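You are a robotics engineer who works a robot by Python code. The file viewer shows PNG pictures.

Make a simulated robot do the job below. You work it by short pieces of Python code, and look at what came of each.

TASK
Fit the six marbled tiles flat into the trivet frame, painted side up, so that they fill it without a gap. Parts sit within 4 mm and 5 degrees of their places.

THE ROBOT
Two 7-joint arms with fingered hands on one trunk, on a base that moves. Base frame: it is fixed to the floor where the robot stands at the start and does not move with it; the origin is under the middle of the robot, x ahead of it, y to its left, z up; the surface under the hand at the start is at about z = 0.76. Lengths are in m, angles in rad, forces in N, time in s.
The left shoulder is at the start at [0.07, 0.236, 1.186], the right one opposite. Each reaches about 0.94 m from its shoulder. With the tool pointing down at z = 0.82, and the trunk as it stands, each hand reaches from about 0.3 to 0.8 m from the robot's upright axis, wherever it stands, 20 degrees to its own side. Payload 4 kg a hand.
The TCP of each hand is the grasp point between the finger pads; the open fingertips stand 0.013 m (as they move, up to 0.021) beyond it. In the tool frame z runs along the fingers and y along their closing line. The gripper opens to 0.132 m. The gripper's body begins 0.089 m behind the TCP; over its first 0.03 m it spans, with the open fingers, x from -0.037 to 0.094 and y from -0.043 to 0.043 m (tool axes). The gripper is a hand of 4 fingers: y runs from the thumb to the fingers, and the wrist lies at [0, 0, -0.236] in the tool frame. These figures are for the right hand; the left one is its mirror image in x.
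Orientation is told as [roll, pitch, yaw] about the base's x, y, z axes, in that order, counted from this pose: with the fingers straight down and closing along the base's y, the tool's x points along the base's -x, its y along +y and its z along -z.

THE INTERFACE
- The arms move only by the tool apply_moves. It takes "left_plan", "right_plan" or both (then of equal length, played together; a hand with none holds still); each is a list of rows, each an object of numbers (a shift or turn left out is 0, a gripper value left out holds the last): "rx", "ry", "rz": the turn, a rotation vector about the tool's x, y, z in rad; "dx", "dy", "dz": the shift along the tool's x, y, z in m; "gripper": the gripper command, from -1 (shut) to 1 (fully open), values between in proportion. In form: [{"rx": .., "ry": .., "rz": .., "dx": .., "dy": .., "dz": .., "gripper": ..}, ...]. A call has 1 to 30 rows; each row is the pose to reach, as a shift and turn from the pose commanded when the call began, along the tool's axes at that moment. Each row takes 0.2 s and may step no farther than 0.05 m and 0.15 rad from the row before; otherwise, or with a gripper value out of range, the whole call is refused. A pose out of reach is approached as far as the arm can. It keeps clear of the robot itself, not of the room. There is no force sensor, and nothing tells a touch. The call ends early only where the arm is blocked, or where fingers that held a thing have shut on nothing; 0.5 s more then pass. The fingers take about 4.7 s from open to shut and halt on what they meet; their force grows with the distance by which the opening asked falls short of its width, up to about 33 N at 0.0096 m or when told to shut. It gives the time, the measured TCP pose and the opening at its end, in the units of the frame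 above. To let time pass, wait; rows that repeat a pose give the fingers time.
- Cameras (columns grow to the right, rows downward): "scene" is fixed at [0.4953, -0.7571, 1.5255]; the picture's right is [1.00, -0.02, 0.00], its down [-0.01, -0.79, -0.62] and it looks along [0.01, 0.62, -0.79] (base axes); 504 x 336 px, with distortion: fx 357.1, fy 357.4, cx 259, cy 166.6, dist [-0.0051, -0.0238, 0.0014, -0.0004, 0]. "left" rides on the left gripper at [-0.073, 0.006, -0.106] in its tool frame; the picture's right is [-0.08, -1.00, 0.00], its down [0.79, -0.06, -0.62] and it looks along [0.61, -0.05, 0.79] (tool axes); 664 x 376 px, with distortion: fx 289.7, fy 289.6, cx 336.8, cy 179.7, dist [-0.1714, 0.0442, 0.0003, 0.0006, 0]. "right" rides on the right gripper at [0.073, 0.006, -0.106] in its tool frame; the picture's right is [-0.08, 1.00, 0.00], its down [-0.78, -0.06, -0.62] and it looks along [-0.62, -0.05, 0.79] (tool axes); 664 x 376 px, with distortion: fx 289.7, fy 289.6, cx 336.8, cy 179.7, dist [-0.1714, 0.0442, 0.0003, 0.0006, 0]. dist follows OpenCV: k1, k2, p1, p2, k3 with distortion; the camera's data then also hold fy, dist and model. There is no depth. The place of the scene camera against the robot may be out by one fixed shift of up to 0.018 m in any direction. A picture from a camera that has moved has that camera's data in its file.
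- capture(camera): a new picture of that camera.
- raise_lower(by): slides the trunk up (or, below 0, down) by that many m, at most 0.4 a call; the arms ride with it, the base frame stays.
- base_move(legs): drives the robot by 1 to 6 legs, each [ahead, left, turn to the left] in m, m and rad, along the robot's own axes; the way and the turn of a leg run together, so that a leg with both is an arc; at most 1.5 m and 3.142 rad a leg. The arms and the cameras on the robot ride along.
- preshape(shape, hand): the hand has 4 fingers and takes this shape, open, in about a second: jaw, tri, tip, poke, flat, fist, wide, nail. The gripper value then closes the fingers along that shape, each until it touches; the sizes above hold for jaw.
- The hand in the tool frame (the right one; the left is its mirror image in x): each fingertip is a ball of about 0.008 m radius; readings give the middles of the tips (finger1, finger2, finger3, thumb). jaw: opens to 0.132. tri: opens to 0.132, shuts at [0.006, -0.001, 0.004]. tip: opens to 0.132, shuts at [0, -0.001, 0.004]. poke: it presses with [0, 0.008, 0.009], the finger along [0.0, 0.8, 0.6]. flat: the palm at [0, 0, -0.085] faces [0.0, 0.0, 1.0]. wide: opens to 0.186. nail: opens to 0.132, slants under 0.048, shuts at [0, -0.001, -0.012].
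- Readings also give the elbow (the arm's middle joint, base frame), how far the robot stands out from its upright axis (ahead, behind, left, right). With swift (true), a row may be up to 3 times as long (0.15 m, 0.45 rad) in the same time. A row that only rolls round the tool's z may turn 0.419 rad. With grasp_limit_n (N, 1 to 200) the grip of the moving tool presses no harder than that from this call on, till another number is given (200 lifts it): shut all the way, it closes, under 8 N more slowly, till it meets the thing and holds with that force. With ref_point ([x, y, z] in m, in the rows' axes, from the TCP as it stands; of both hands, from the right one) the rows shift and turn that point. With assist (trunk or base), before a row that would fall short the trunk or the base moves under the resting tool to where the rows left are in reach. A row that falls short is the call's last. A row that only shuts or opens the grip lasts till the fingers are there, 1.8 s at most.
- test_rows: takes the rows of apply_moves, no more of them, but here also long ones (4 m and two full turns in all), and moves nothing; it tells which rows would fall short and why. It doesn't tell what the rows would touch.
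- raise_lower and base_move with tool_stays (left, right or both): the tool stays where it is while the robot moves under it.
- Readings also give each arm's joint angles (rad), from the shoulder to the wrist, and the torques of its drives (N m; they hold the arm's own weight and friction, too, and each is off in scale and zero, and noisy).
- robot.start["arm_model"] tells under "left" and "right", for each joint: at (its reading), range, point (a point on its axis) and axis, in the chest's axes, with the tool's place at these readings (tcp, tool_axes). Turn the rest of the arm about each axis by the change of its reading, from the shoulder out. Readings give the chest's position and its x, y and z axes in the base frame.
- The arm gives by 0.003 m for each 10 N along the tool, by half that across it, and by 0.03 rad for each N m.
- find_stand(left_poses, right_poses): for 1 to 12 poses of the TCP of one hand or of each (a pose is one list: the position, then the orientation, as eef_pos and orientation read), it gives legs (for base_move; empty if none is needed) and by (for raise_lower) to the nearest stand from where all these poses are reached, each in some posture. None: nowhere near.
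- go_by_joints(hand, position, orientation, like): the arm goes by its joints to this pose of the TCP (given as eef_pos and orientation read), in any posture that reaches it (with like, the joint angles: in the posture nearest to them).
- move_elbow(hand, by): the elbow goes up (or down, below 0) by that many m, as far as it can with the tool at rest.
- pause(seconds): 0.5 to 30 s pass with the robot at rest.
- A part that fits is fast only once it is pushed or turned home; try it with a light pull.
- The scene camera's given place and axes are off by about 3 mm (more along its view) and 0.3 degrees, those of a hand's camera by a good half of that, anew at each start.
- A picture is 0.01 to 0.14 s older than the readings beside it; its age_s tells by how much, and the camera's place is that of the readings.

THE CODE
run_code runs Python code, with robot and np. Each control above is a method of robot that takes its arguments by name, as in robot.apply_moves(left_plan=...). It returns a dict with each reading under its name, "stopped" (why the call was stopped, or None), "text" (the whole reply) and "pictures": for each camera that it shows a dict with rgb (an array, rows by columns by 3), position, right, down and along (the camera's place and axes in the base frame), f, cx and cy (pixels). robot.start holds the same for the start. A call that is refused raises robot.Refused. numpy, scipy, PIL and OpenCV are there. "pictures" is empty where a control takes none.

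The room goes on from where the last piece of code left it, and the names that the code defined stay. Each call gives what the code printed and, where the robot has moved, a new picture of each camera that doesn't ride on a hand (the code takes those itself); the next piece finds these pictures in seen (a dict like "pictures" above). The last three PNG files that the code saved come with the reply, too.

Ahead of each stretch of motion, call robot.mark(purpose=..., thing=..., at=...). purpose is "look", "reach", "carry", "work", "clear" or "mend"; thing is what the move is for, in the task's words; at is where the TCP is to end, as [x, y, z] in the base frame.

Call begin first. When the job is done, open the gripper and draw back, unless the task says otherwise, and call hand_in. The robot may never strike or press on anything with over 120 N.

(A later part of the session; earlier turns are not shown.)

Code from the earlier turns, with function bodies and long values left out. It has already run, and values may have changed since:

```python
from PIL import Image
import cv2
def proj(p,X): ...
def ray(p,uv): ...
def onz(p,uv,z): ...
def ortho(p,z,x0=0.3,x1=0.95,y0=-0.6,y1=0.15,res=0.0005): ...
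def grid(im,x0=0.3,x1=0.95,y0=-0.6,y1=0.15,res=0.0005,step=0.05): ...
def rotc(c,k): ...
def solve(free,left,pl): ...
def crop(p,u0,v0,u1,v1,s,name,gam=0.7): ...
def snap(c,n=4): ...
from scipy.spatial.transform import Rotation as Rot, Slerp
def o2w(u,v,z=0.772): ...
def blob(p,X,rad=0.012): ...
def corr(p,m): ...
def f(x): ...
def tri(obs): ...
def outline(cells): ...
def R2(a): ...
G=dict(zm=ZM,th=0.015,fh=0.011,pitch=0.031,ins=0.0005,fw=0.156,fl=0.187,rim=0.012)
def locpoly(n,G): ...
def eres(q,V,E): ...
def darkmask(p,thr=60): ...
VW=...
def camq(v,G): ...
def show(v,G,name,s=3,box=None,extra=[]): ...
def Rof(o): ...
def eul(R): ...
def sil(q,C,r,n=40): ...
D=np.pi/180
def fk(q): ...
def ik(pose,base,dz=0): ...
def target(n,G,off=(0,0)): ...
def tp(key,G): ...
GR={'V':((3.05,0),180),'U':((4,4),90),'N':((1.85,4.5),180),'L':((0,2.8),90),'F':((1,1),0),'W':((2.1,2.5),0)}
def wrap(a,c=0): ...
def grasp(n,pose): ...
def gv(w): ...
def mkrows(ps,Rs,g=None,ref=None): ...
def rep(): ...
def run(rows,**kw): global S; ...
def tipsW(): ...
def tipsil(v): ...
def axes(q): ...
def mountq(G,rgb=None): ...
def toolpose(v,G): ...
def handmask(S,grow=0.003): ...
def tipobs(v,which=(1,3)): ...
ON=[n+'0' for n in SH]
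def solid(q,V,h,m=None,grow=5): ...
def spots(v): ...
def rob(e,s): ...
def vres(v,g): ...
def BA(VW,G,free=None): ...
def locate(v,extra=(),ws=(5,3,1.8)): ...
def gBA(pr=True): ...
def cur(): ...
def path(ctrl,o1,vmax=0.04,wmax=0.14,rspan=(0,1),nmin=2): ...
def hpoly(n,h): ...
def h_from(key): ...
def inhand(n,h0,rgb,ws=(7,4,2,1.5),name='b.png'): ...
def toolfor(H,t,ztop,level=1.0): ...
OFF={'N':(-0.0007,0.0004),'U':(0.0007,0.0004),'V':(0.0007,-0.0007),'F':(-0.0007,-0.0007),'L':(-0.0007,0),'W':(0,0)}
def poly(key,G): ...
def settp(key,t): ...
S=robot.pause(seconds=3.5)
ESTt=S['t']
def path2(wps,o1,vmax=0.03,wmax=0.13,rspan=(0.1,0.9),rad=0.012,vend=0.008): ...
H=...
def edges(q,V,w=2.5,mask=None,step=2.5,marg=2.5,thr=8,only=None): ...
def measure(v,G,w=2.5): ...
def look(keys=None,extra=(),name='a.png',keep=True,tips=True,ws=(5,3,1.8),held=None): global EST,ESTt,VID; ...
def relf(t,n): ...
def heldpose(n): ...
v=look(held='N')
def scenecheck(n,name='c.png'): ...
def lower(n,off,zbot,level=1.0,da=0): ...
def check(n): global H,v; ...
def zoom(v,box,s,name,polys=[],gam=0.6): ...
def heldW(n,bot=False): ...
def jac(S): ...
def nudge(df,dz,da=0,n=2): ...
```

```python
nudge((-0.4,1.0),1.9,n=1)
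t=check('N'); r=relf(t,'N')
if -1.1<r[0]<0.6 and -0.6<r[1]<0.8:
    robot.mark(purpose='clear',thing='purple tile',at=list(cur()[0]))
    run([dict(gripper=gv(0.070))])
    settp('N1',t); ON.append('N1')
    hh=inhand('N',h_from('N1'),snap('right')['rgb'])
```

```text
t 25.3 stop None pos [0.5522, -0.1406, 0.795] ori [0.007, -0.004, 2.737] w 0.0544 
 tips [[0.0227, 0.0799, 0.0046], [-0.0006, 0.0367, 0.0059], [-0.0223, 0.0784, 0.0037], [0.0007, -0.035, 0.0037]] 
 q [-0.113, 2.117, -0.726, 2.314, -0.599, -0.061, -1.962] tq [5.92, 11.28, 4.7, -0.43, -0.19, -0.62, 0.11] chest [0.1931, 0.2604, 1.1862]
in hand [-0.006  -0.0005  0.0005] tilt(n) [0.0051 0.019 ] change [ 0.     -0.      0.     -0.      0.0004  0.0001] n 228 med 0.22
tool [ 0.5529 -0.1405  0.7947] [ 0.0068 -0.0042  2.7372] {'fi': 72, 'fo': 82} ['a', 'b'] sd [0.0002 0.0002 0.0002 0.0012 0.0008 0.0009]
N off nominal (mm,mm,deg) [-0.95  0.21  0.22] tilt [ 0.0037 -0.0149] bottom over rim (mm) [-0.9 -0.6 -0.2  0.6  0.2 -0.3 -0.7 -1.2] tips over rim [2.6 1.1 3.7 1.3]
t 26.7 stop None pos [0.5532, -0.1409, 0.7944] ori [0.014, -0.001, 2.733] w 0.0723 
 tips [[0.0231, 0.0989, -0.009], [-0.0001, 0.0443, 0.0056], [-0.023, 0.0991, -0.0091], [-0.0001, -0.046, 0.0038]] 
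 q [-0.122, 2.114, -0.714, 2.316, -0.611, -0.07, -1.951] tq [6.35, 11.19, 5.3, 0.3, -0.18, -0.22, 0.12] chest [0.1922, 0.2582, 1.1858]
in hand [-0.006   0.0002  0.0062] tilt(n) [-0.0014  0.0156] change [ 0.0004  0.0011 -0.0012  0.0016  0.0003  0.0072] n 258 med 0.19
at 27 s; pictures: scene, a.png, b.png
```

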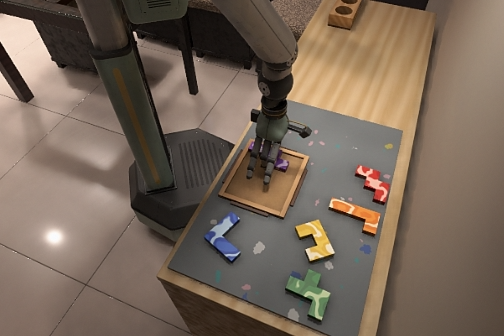

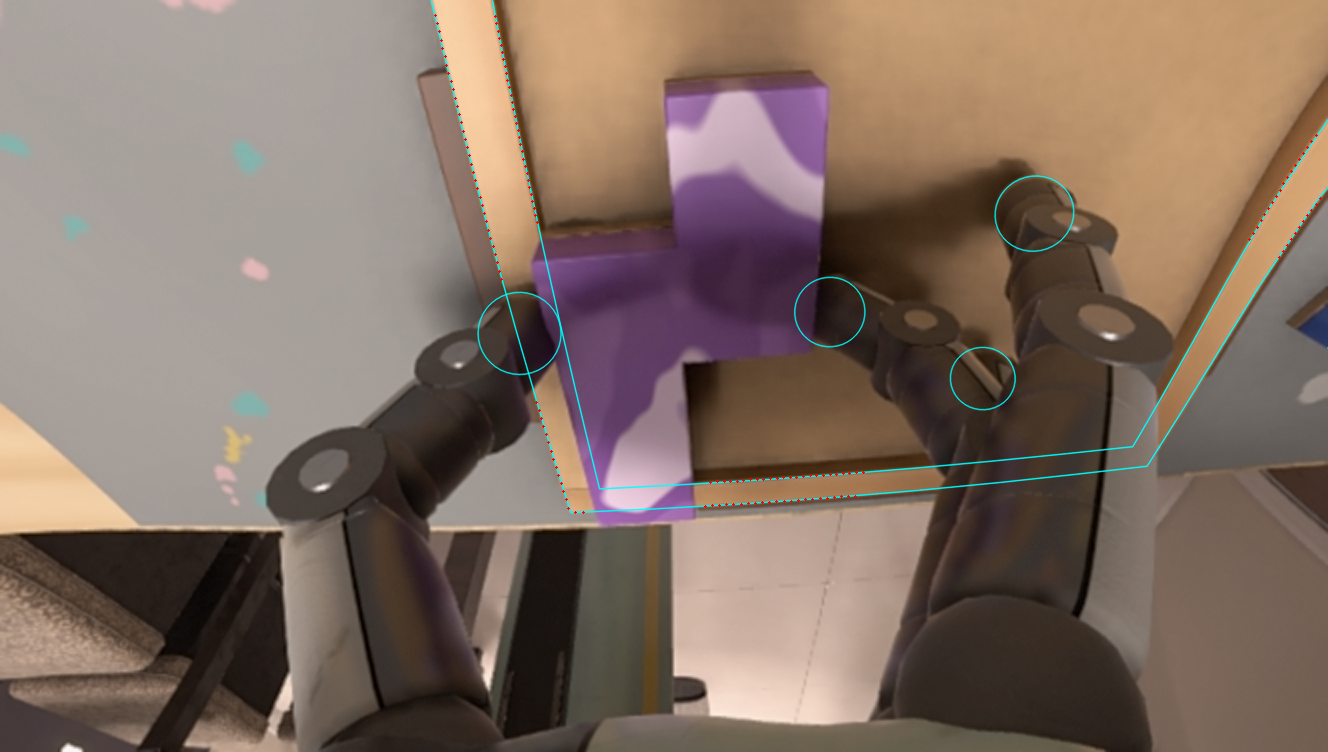

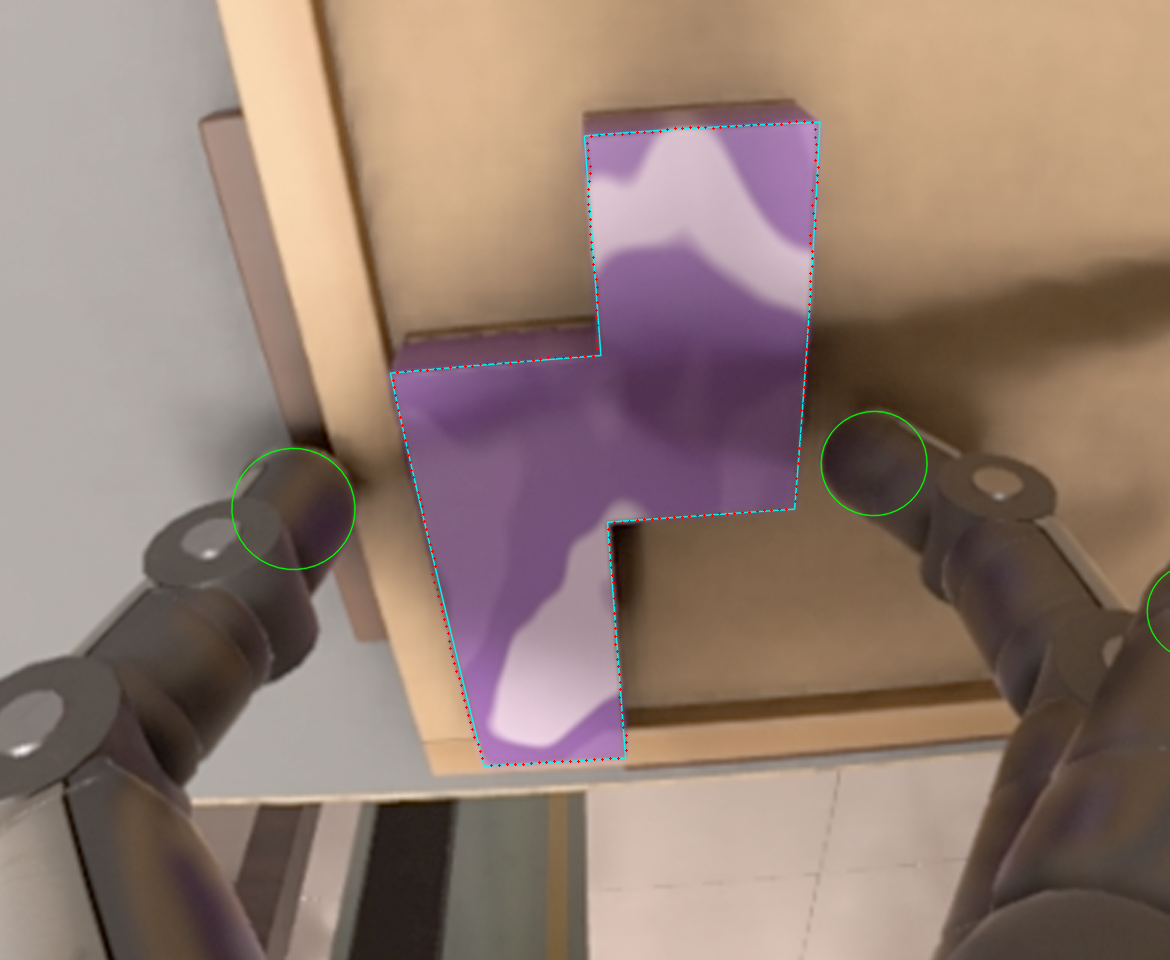

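```python
del VW[-3:]
G['ff']=0.0055
v=look(extra=['N1']); gBA(); EST=toolpose(v,G); print(relf(tp('N1',G),'N'),EST[0])
for u in VW[2:]: print(u['id'],np.array([G['v%d_%d'%(u['id'],i)] for i in range(6)]),(toolpose(u,G)[0]-u['S']['right_eef_pos']) if 'S' in u else '',{i:(uv-proj(mountq(G),u['S']['right_fingertips'][i])).round(1) for i,uv in u.get('tips',{}).items()})
zoom(v,(180,120,500,230),4,'b.png',gam=0.5)
```

```text
tool [ 0.5534 -0.1415  0.7942] [ 0.0127 -0.0033  2.7348] {'N1': 258, 'fi': 71, 'fo': 85} ['a', 'b'] sd [0.0001 0.0001 0.0001 0.0007 0.0007 0.0005]
zm 0.7682±0.0005 | th 0.0146±0.0001 | fh 0.0115±0.0001 | pitch 0.0300±0.0001 | ins 0.0004±0.0000 | fw 0.1516±0.0003 | fl 0.1815±0.0003 | rim 0.0117±0.0000 | f_x 0.5346±0.0003 | f_y -0.2007±0.0003 | f_a -0.4098±0.0015 | m_right0 0.0004±0.0002 | m_right1 -0.0013±0.0002 | m_right2 0.0004±0.0004 | m_right3 0.0061±0.0008 | m_right4 0.0034±0.0011 | m_right5 0.0025±0.0012 | ff 0.0048±0.0002
[-0.56 -1.24 -0.12] [ 0.5534 -0.1413  0.7939]
2 [ 0.0003  0.0006 -0.0006 -0.0012 -0.0001  0.0001] [ 0.0003  0.0002 -0.    ] {0: array([0. , 1.3]), 1: array([-1.2, -0.4]), 2: array([ 1.6, -1. ]), 3: array([-0.5,  0.2])}
3 [0.0002 0.0001 0.0006 0.0001 0.0011 0.0001]  {}
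4 [ 0.0006 -0.0009 -0.      0.0005  0.0001  0.0001] [ 0.0008 -0.0001  0.    ] {1: array([-1. ,  1.1]), 3: array([ 0.4, -0. ])}
11 [-0.0007 -0.      0.0003  0.0008  0.0002 -0.0003] [-0.001   0.0008 -0.0003] {}
12 [-0.0007  0.      0.0003  0.0008 -0.0005 -0.0004] [-0.0001 -0.0004  0.0003] {1: array([0.5, 0.2]), 3: array([-0. , -1.1])}
13 [ 0.0002  0.0001 -0.0004 -0.0006 -0.0005  0.0007] [ 0.0008 -0.001  -0.0005] {}
14 [-0.0007  0.0006 -0.0001  0.0009 -0.0011  0.0007] [ 0.0001 -0.0007  0.0004] {}
15 [ 0.0009  0.0005  0.0004 -0.0002  0.0004  0.0008] [-0.0008  0.0008 -0.0005] {}
19 [-0.0002  0.0005 -0.0004  0.0008 -0.0009  0.001 ] [ 0.0002 -0.0004 -0.0005] {1: array([ 0.3, -0.8]), 3: array([-0. ,  0.9])}
at 27 s; pictures: a.png, b.png
```

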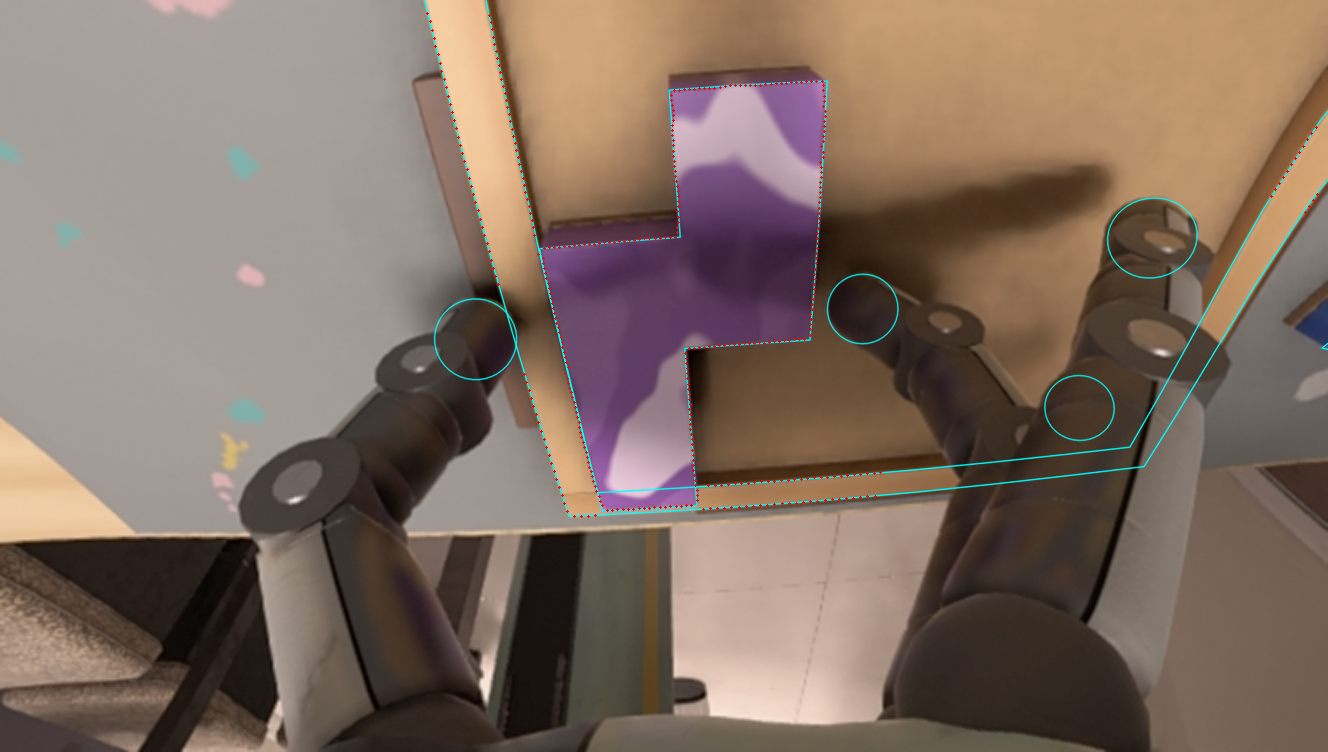

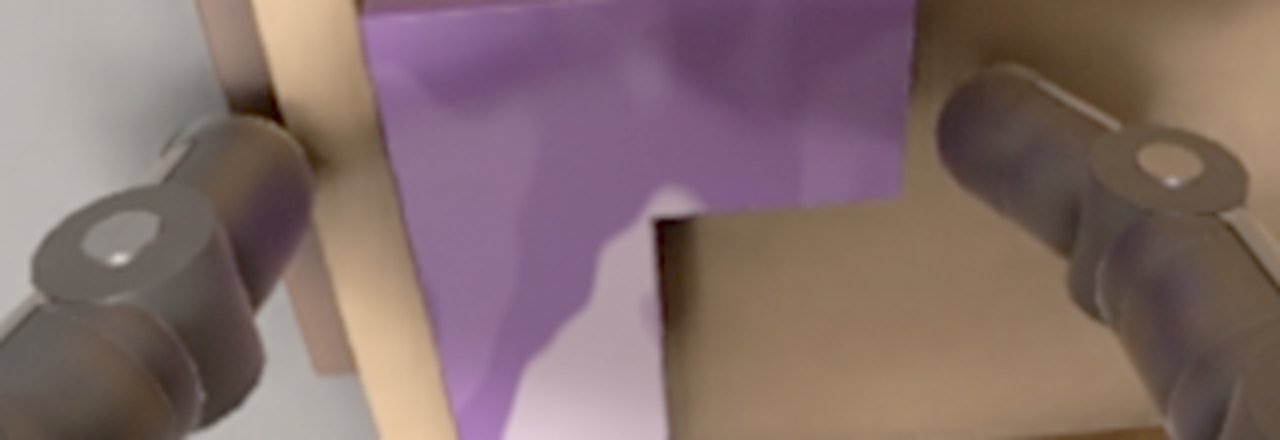

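```python
def f2w(xy,z): return np.r_[R2(G['f_a'])@np.array(xy)+[G['f_x'],G['f_y']],z]
def w2f(X): return (np.array(X)[...,:2]-[G['f_x'],G['f_y']])@R2(G['f_a'])
p,R=cur(); tip=R@np.array([0,0.0444,0.005]); print(w2f(tipsW())*1000)
zt=G['zm']+G['ff']+G['th']
e=f2w([-0.0108,0.03045+0.0003-0.008],zt-0.0015)-tip
m=f2w([-0.0108,0.03045-0.0030-0.008],zt-0.0008)-tip
print(p,m,e)
robot.mark(purpose='work',thing='purple tile',at=list(e))
run(mkrows([(p+m)/2+[0,0,0.0007],m,(m+e)/2,e],[R]*4))
ON.remove('N1'); settp('N2',target('N',G,(-0.0006,0.0003))); ON.append('N2')
v=look(extra=['N2'],tips=False); print(relf(tp('N2',G),'N'),w2f(tipsW())[1]*1000)
```

```text
[[ 16.9353 -36.7261]
 [ -6.4257  17.617 ]
 [-29.1638 -37.041 ]
 [ -6.6525 107.9327]]
[ 0.5534 -0.1413  0.7939] [ 0.5501 -0.1378  0.7911] [ 0.5514 -0.1347  0.7904]
t 28.0 stop None pos [0.5514, -0.1343, 0.7906] ori [0.014, -0.001, 2.733] w 0.0719 
 tips [[0.0226, 0.1022, -0.0117], [-0.0001, 0.0443, 0.0056], [-0.0233, 0.1024, -0.0118], [0.0, -0.0454, 0.0027]] 
 q [-0.134, 2.098, -0.696, 2.328, -0.623, -0.093, -1.936] tq [7.53, 11.55, 5.25, 0.56, -0.15, -0.02, 0.12] chest [0.1922, 0.2581, 1.1858]
tool [ 0.5506 -0.1346  0.7904] [ 0.014  -0.0012  2.734 ] {'N2': 258, 'fi': 57, 'fo': 78} ['a', 'b'] sd [0.0001 0.0001 0.0001 0.0008 0.0007 0.0005]
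[-0.68  0.36 -0.47] [-11.7401  22.6965]
at 28 s; pictures: scene, a.png
```

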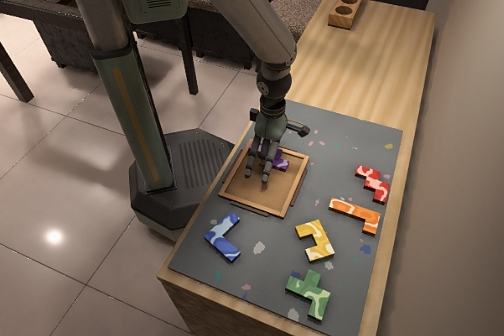

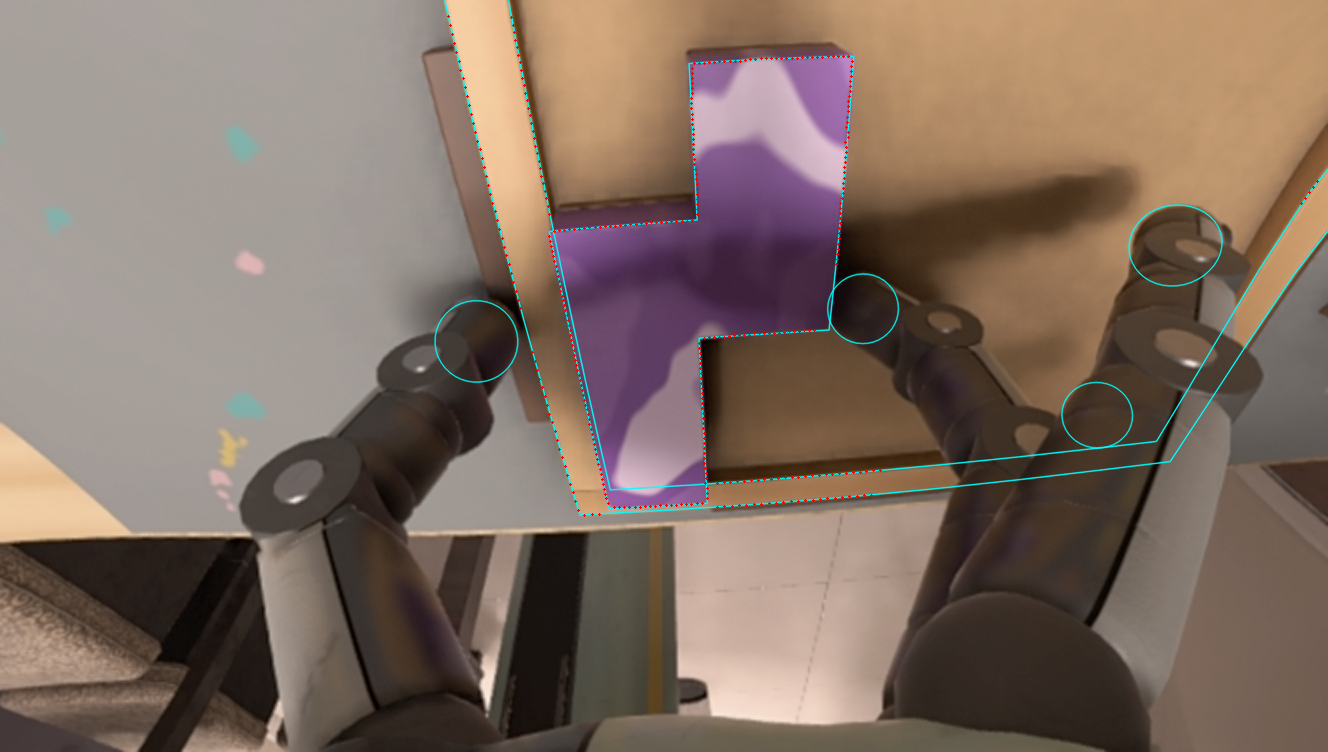

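```python
GR['F']=((1.5,0.88),90)
OFF.update(F=(-0.0006,-0.0003),L=(-0.0005,0.0004),U=(0.0006,0.0001),V=(0.0006,-0.0004))
a=grasp('F',tp('F0',G)); zg=G['zm']+G['th']+0.0015; p,R=cur(); print(a)
robot.mark(purpose='reach',thing='green tile',at=[a[0],a[1],zg])
ps,Rs=path2([p+R[:,1]*0.006+[0,0,0.04],[a[0],a[1],0.835],[a[0],a[1],zg]],[0,0,a[2]],vmax=0.042,rad=0.03)
rows=mkrows(ps,Rs); t=robot.test_rows(right_plan=rows); print(len(rows),t['text'])
if 'every row' in t['text']:
    run(rows); v=look(extra=['F0'],tips=False); print(grasp('F',tp('F0',G)),zg)
```

```text
[ 0.6224 -0.4926  2.6928]
14 every row is in reach
right fingertips at the last pose, as now bent (base frame): [[0.599, -0.595, 0.796], [0.604, -0.532, 0.778], [0.558, -0.575, 0.796], [0.642, -0.452, 0.781]]
t 31.8 stop None pos [0.6235, -0.4935, 0.7852] ori [-0.005, -0.004, 2.69] w 0.0718 
 tips [[0.0226, 0.1022, -0.0117], [-0.0001, 0.0443, 0.0056], [-0.0233, 0.1024, -0.0118], [0.0, -0.0454, 0.0027]] 
 q [-0.565, 1.866, -0.67, 1.018, -0.426, 0.77, -2.51] tq [7.38, 16.05, 2.35, -6.3, -0.12, -0.24, 0.12] chest [0.1935, 0.2584, 1.1848]
tool [ 0.6236 -0.4933  0.7839] [-0.0028 -0.0053  2.6933] {'L0': 22, 'U0': 65, 'F0': 208, 'V0': 24, 'N2': 36, 'fi': 56, 'fo': 64} ['a', 'c'] sd [0.0001 0.0001 0.0001 0.0006 0.0004 0.0003]
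[ 0.6225 -0.4925  2.6947] 0.7842472634817788
at 32 s; pictures: scene, a.png
```

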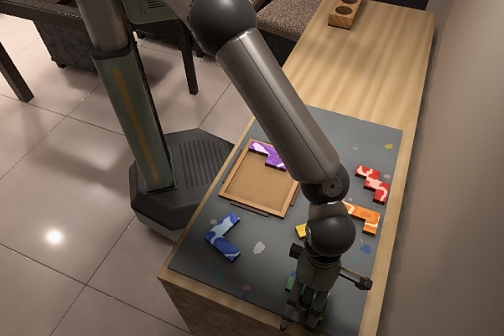

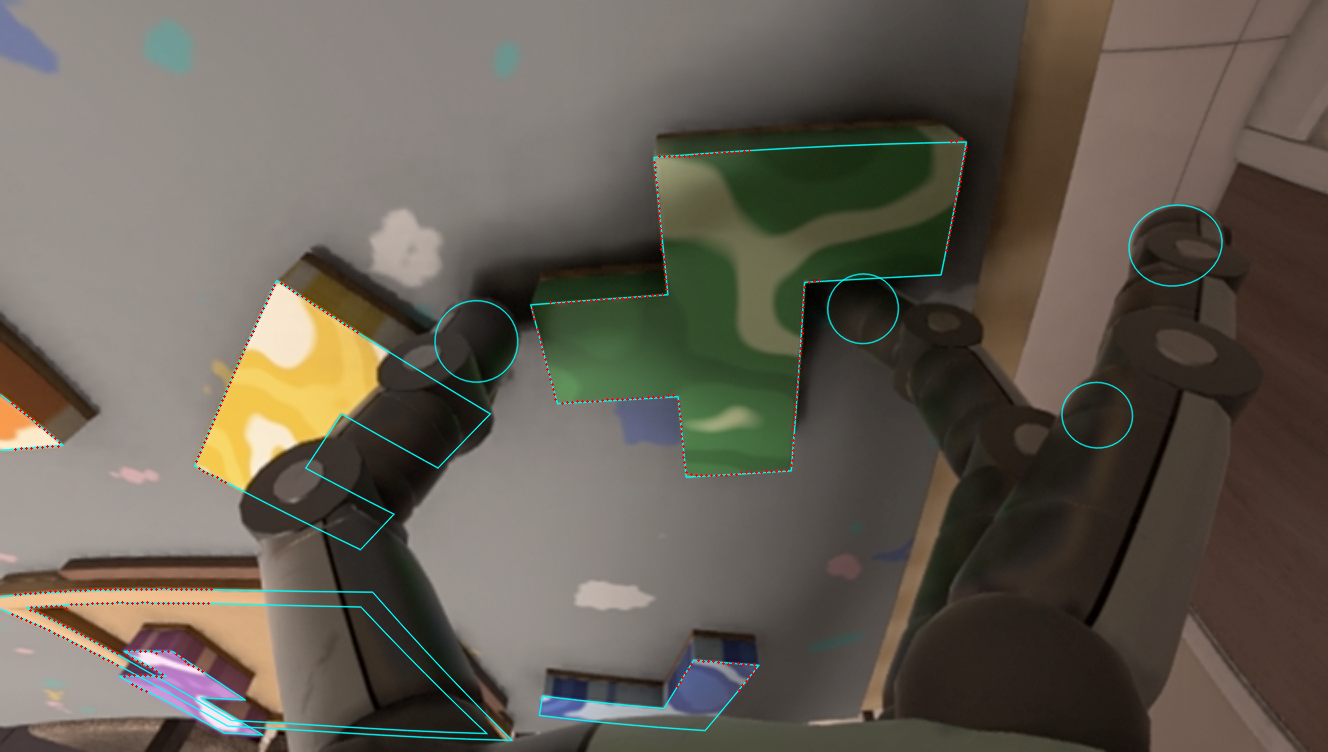

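```python
def close(n,key,lim=7):
    global H,EST,ESTt
    H0=h_from(key); E0=EST
    run([dict(gripper=-1)],grasp_limit_n=lim); EST=E0; ESTt=S['t']
    H=inhand(n,H0,snap('right')['rgb']); ON.remove(key)
def carry(n,off,zbot,zc,rspan=(0.1,0.92)):
    global H,v
    pt,o=toolfor(H,target(n,G,off),zbot+G['th'],0); p,R=cur(); print(pt,o)
    robot.mark(purpose='carry',thing=NAME[n],at=[pt[0],pt[1],pt[2]-0.008])
    ps,Rs=path2([[p[0],p[1],zc],[pt[0],pt[1],zc],pt],o,rspan=rspan)
    rows=mkrows(ps,Rs); t=robot.test_rows(right_plan=rows); print(len(rows),t['text'][:200])
    assert 'every row' in t['text']
    run(rows); assert not S['stopped']
    H=inhand(n,H,snap('right')['rgb']); v=look(held=n); return heldpose(n)
NAME=dict(N='purple tile',F='green tile',U='yellow tile',L='orange tile',V='blue tile',W='red tile')
zr=G['zm']+G['fh']; zf=G['zm']+G['ff']; zt=zf+G['th']
close('F','F0')
if 0.051<S['right_grip_width']<0.058 and np.abs(H[1][:2,2]).max()<0.03:
    carry('F',(0,0),zr+0.003,0.809)
```

```text
t 33.3 stop None pos [0.6231, -0.4938, 0.7854] ori [-0.005, -0.004, 2.69] w 0.054 
 tips [[0.0227, 0.0955, -0.0058], [-0.0006, 0.0351, 0.0057], [-0.0228, 0.0952, -0.0061], [-0.0001, -0.0363, 0.0037]] 
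 q [-0.564, 1.866, -0.674, 1.018, -0.426, 0.77, -2.51] tq [7.64, 15.81, 2.45, -6.64, -0.12, -0.14, 0.07] chest [0.1936, 0.2584, 1.1848]
in hand [0.0013 0.0146 0.0013] tilt(n) [-0.0113 -0.0038] change [ 0.0002 -0.0001  0.0001 -0.0011  0.006   0.0006] n 188 med 0.14
[ 0.5007 -0.2402  0.7985] [-0.     -0.      1.1601]
16 every row is in reach
right fingertips at the last pose, as now bent (base frame): [[0.404, -0.223, 0.803], [0.468, -0.226, 0.792], [0.422, -0.181, 0.803], [0.534, -0.254, 0.794]]
t 37.0 stop None pos [0.4989, -0.2403, 0.7982] ori [-0.002, 0.004, 1.16] w 0.0539 
 tips [[0.0233, 0.0786, 0.0033], [-0.0006, 0.0351, 0.0057], [-0.0224, 0.0777, 0.0044], [-0.0001, -0.0363, 0.0037]] 
 q [0.367, 2.168, -1.302, 2.213, -0.583, 0.023, -0.756] tq [1.53, 12.47, 5.29, -0.62, -0.11, 0.07, 0.03] chest [0.1932, 0.2586, 1.1848]
in hand [0.0015 0.0147 0.0011] tilt(n) [-0.0026 -0.0063] change [ 0.0002  0.     -0.0001 -0.0025 -0.0087 -0.0026] n 191 med 0.15
tool [ 0.4991 -0.2396  0.7977] [-0.004   0.0061  1.1628] {'W0': 83, 'L0': 50, 'U0': 19, 'N2': 138, 'fi': 102, 'fo': 158} ['a', 'b', 'c'] sd [0.0001 0.0001 0.0001 0.0004 0.0004 0.0003]
F off nominal (mm,mm,deg) [-1.8  -0.36  0.3 ] tilt [0.0056 0.0071] bottom over rim (mm) [1.9 2.4 2.5 2.8 2.6 2.4 2.3 2.  2.1 1.9] tips over rim [6.6 4.2 5.2 5. ]
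at 37 s; pictures: scene, b.png, a.png
```

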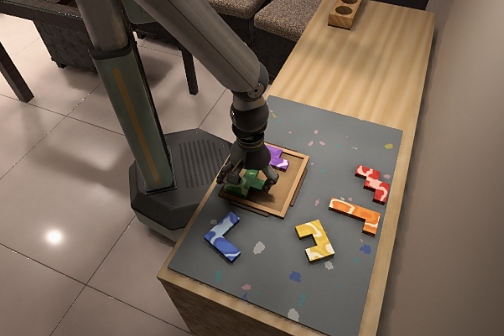

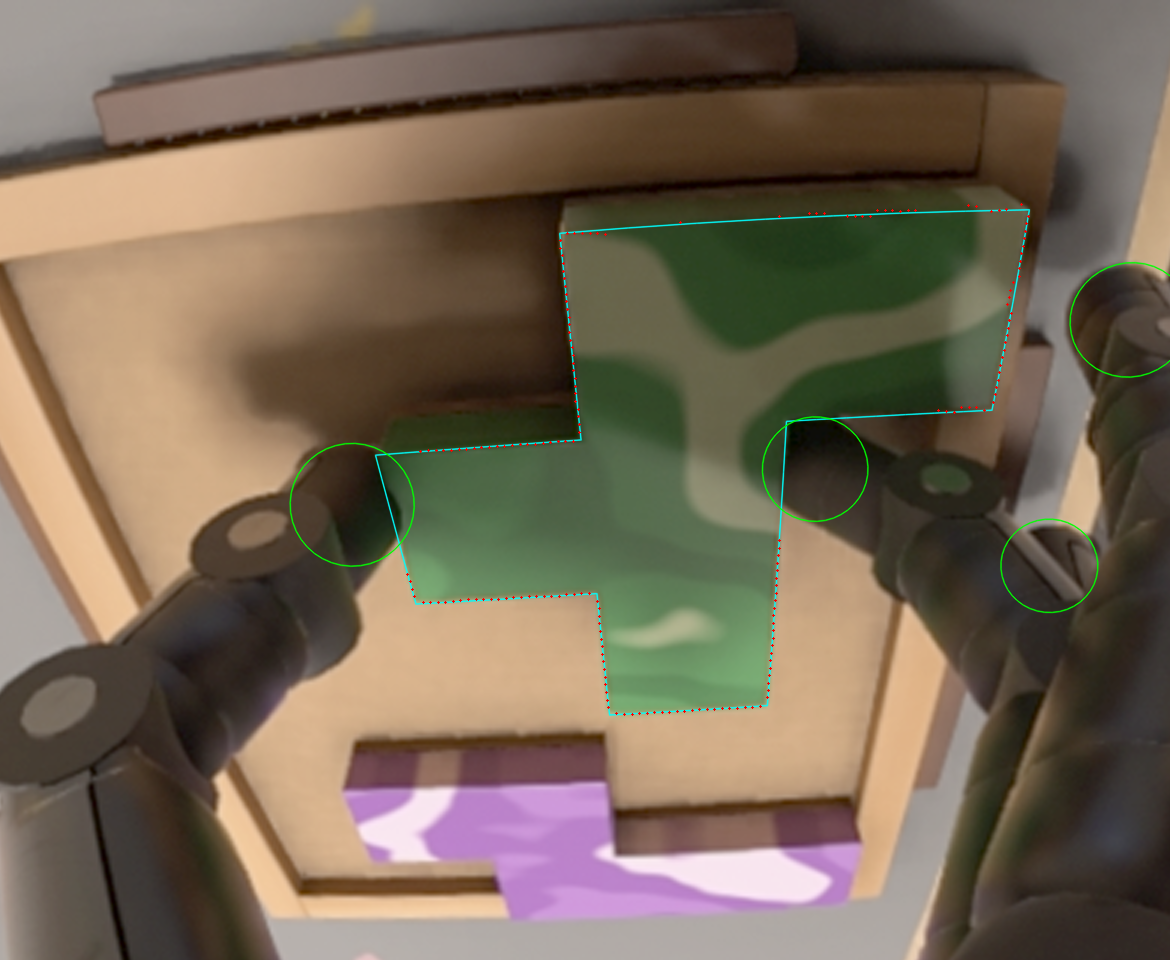

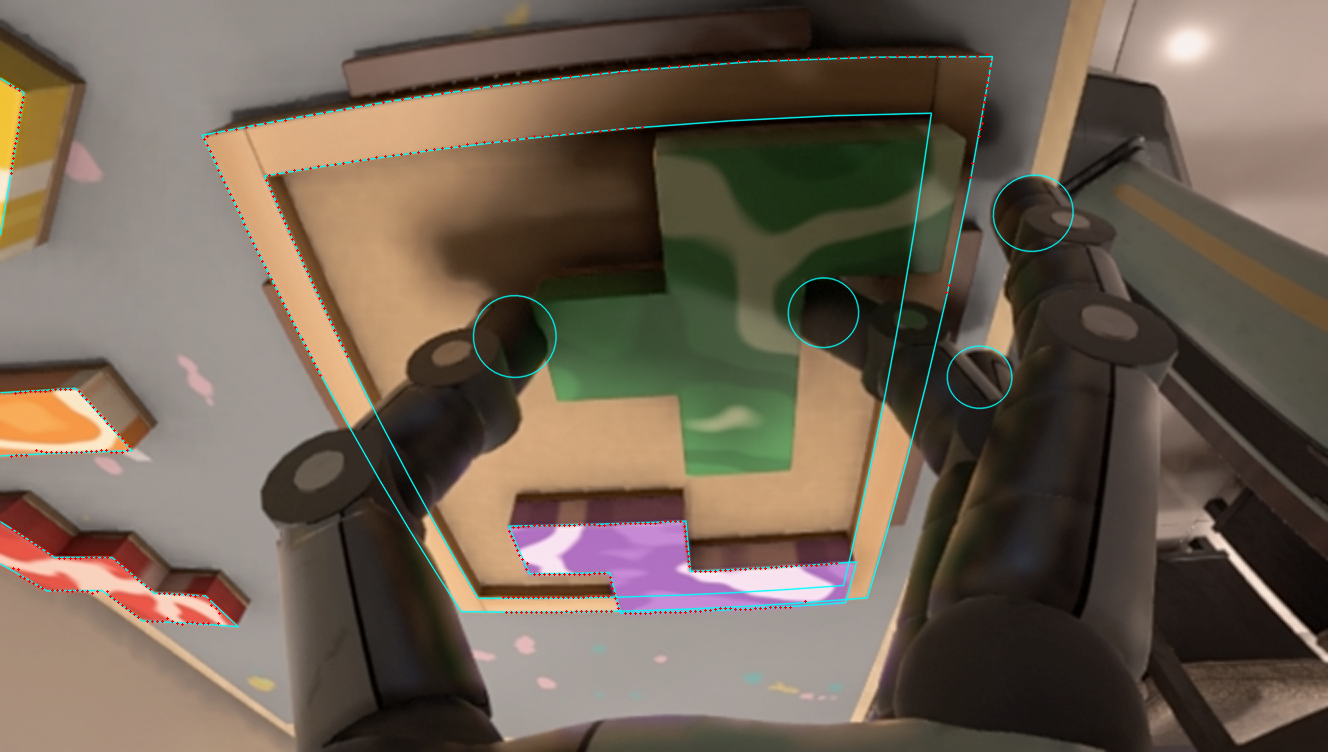

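```python
gBA(); EST=toolpose(v,G); H=inhand('F',H,v['p']['rgb'],ws=(2,1.5)); heldpose('F')
zr=G['zm']+G['fh']; zf=G['zm']+G['ff']; zt=zf+G['th']
def lower(n,off,zbot,level=1.0,da=0,fr=(0.92,0.7,0.4,0.15,0)):
    t=target(n,G,off); t[2]+=da
    pt,o=toolfor(H,t,zbot+G['th'],level); p,R=cur(); dz=p[2]-pt[2]
    ps=[pt+[0,0,dz*f] for f in fr]
    print('delta',pt-p,o-eul(R)); run(mkrows(ps,[Rof(o)]*len(ps)))
lower('F',(-0.0002,-0.0003),zf+0.0008)
check('F'); VW.pop();
```

```text
zm 0.7683±0.0004 | th 0.0146±0.0001 | fh 0.0115±0.0001 | pitch 0.0300±0.0000 | ins 0.0005±0.0000 | fw 0.1515±0.0002 | fl 0.1817±0.0002 | rim 0.0117±0.0000 | f_x 0.5346±0.0002 | f_y -0.2007±0.0002 | f_a -0.4100±0.0012 | m_right0 0.0003±0.0002 | m_right1 -0.0013±0.0002 | m_right2 0.0004±0.0003 | m_right3 0.0058±0.0006 | m_right4 0.0041±0.0009 | m_right5 0.0022±0.0010 | ff 0.0051±0.0001
in hand [0.0014 0.0146 0.0011] tilt(n) [-0.0026 -0.0088] change [-0.     -0.     -0.     -0.0025 -0.     -0.0007] n 187 med 0.15
F off nominal (mm,mm,deg) [-1.74 -0.49  0.32] tilt [0.0081 0.0044] bottom over rim (mm) [2.2 2.6 2.8 3.  2.7 2.5 2.3 2.1 2.2 2. ] tips over rim [6.8 4.4 5.5 5.1]
delta [ 0.0015 -0.0005 -0.008 ] [-0.0057 -0.0073 -0.0055]
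t 39.0 stop None pos [0.5015, -0.2397, 0.79] ori [-0.004, -0.006, 1.154] w 0.0539 
 tips [[0.0233, 0.0786, 0.0033], [-0.0006, 0.0351, 0.0057], [-0.0224, 0.0777, 0.0044], [-0.0001, -0.0363, 0.0037]] 
 q [0.367, 2.143, -1.318, 2.192, -0.564, 0.021, -0.759] tq [1.23, 11.97, 5.72, -1.46, -0.04, -0.28, 0.09] chest [0.1926, 0.2582, 1.1863]
in hand [0.0015 0.0147 0.001 ] tilt(n) [-0.0101 -0.0066] change [ 0.0001  0.     -0.0001  0.0022  0.0075  0.0007] n 209 med 0.15
tool [ 0.5009 -0.2404  0.7897] [-0.0049 -0.0068  1.1538] {'W0': 80, 'L0': 48, 'N2': 132, 'fi': 100, 'fo': 167} ['a', 'b', 'c'] sd [0.0001 0.0001 0.0001 0.0004 0.0004 0.0003]
F off nominal (mm,mm,deg) [ 0.22 -0.24 -0.21] tilt [0.0029 0.0023] bottom over rim (mm) [-5.9 -5.7 -5.7 -5.6 -5.7 -5.8 -5.8 -5.9 -5.9 -6. ] tips over rim [-2.  -4.  -2.7 -3.1]
at 39 s; pictures: scene, b.png, a.png
```

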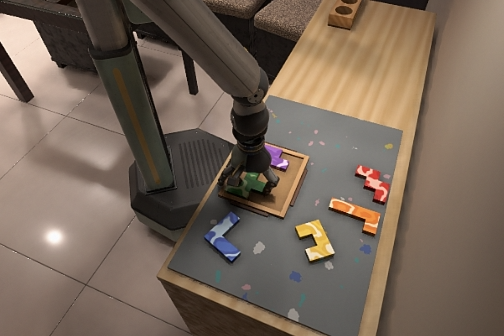

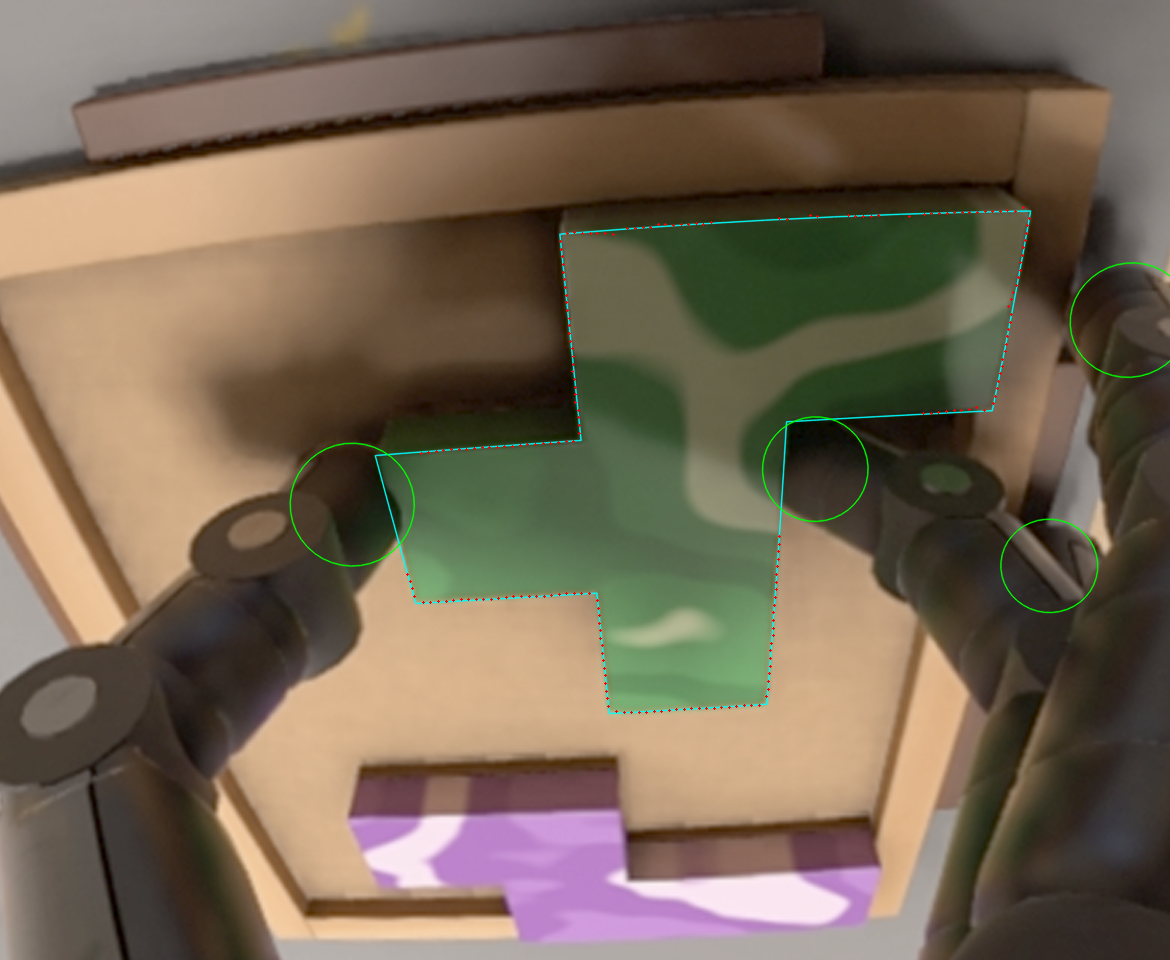

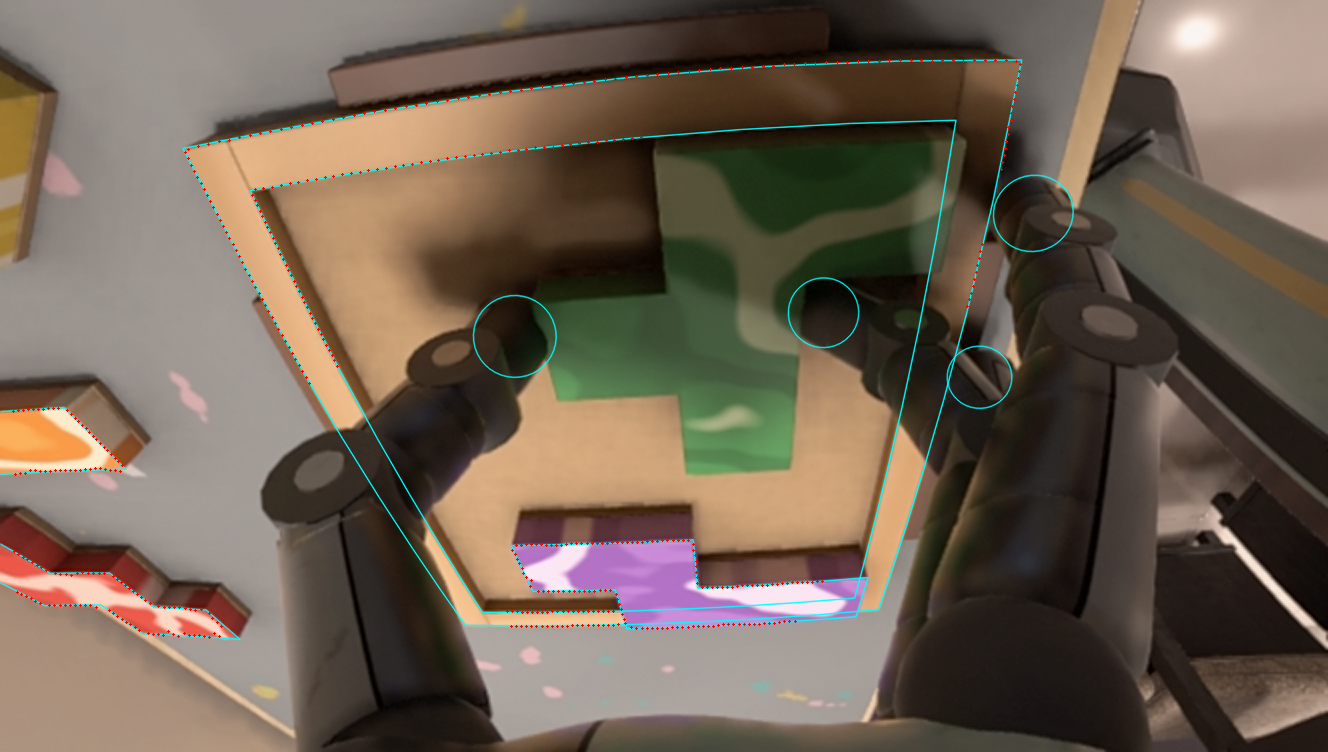

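```python
def release(n,w,df=(0,0),dz=0):
    global v
    t=heldpose(n); p,R=cur(); d=np.r_[R2(G['f_a'])@np.array(df,float),dz]/1000
    robot.mark(purpose='clear',thing=NAME[n],at=list(p+d))
    rows=mkrows([p+d]*2,[R]*2,[-1,gv(w)]) if np.any(d) else [dict(gripper=gv(w))]
    run(rows); t[:2]+=d[:2]; settp(n+'1',t); ON.append(n+'1')
    v=look(extra=[k for k in ON if k[1] in '123456789'],tips=False)
    inhand(n,h_from(n+'1'),v['p']['rgb'],ws=(3,2,1.5))
    for k in ON:
        if k[1] in '123456789': print(k,relf(tp(k,G),k[0]))
release('F',0.068,(-0.6,0),-0.3)
```

```text
F off nominal (mm,mm,deg) [ 0.22 -0.24 -0.21] tilt [0.0029 0.0023] bottom over rim (mm) [-5.9 -5.7 -5.7 -5.6 -5.7 -5.8 -5.8 -5.9 -5.9 -6. ] tips over rim [-2.  -4.  -2.7 -3.1]
t 40.7 stop None pos [0.5018, -0.2395, 0.7895] ori [-0.007, -0.007, 1.153] w 0.0695 
 tips [[0.0225, 0.1008, -0.011], [0.0001, 0.0427, 0.0059], [-0.0228, 0.1013, -0.0113], [0.0, -0.0439, 0.0034]] 
 q [0.367, 2.143, -1.321, 2.19, -0.56, 0.019, -0.761] tq [1.66, 12.49, 5.26, -0.6, -0.1, -0.1, 0.06] chest [0.1927, 0.2581, 1.1863]
tool [ 0.5008 -0.2408  0.7891] [-0.0061 -0.007   1.1539] {'W0': 75, 'L0': 47, 'N2': 132, 'F1': 222, 'fi': 135, 'fo': 170} ['a', 'b', 'c'] sd [0.0001 0.0001 0.     0.0004 0.0004 0.0003]
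in hand [0.0008 0.0148 0.0008] tilt(n) [-0.0123 -0.009 ] change [ 0.     -0.     -0.0001 -0.003   0.0053 -0.0014] n 231 med 0.19
N2 [-0.22  0.43 -0.34]
F1 [ 0.19  0.11 -0.3 ]
at 41 s; pictures: scene, a.png, b.png
```

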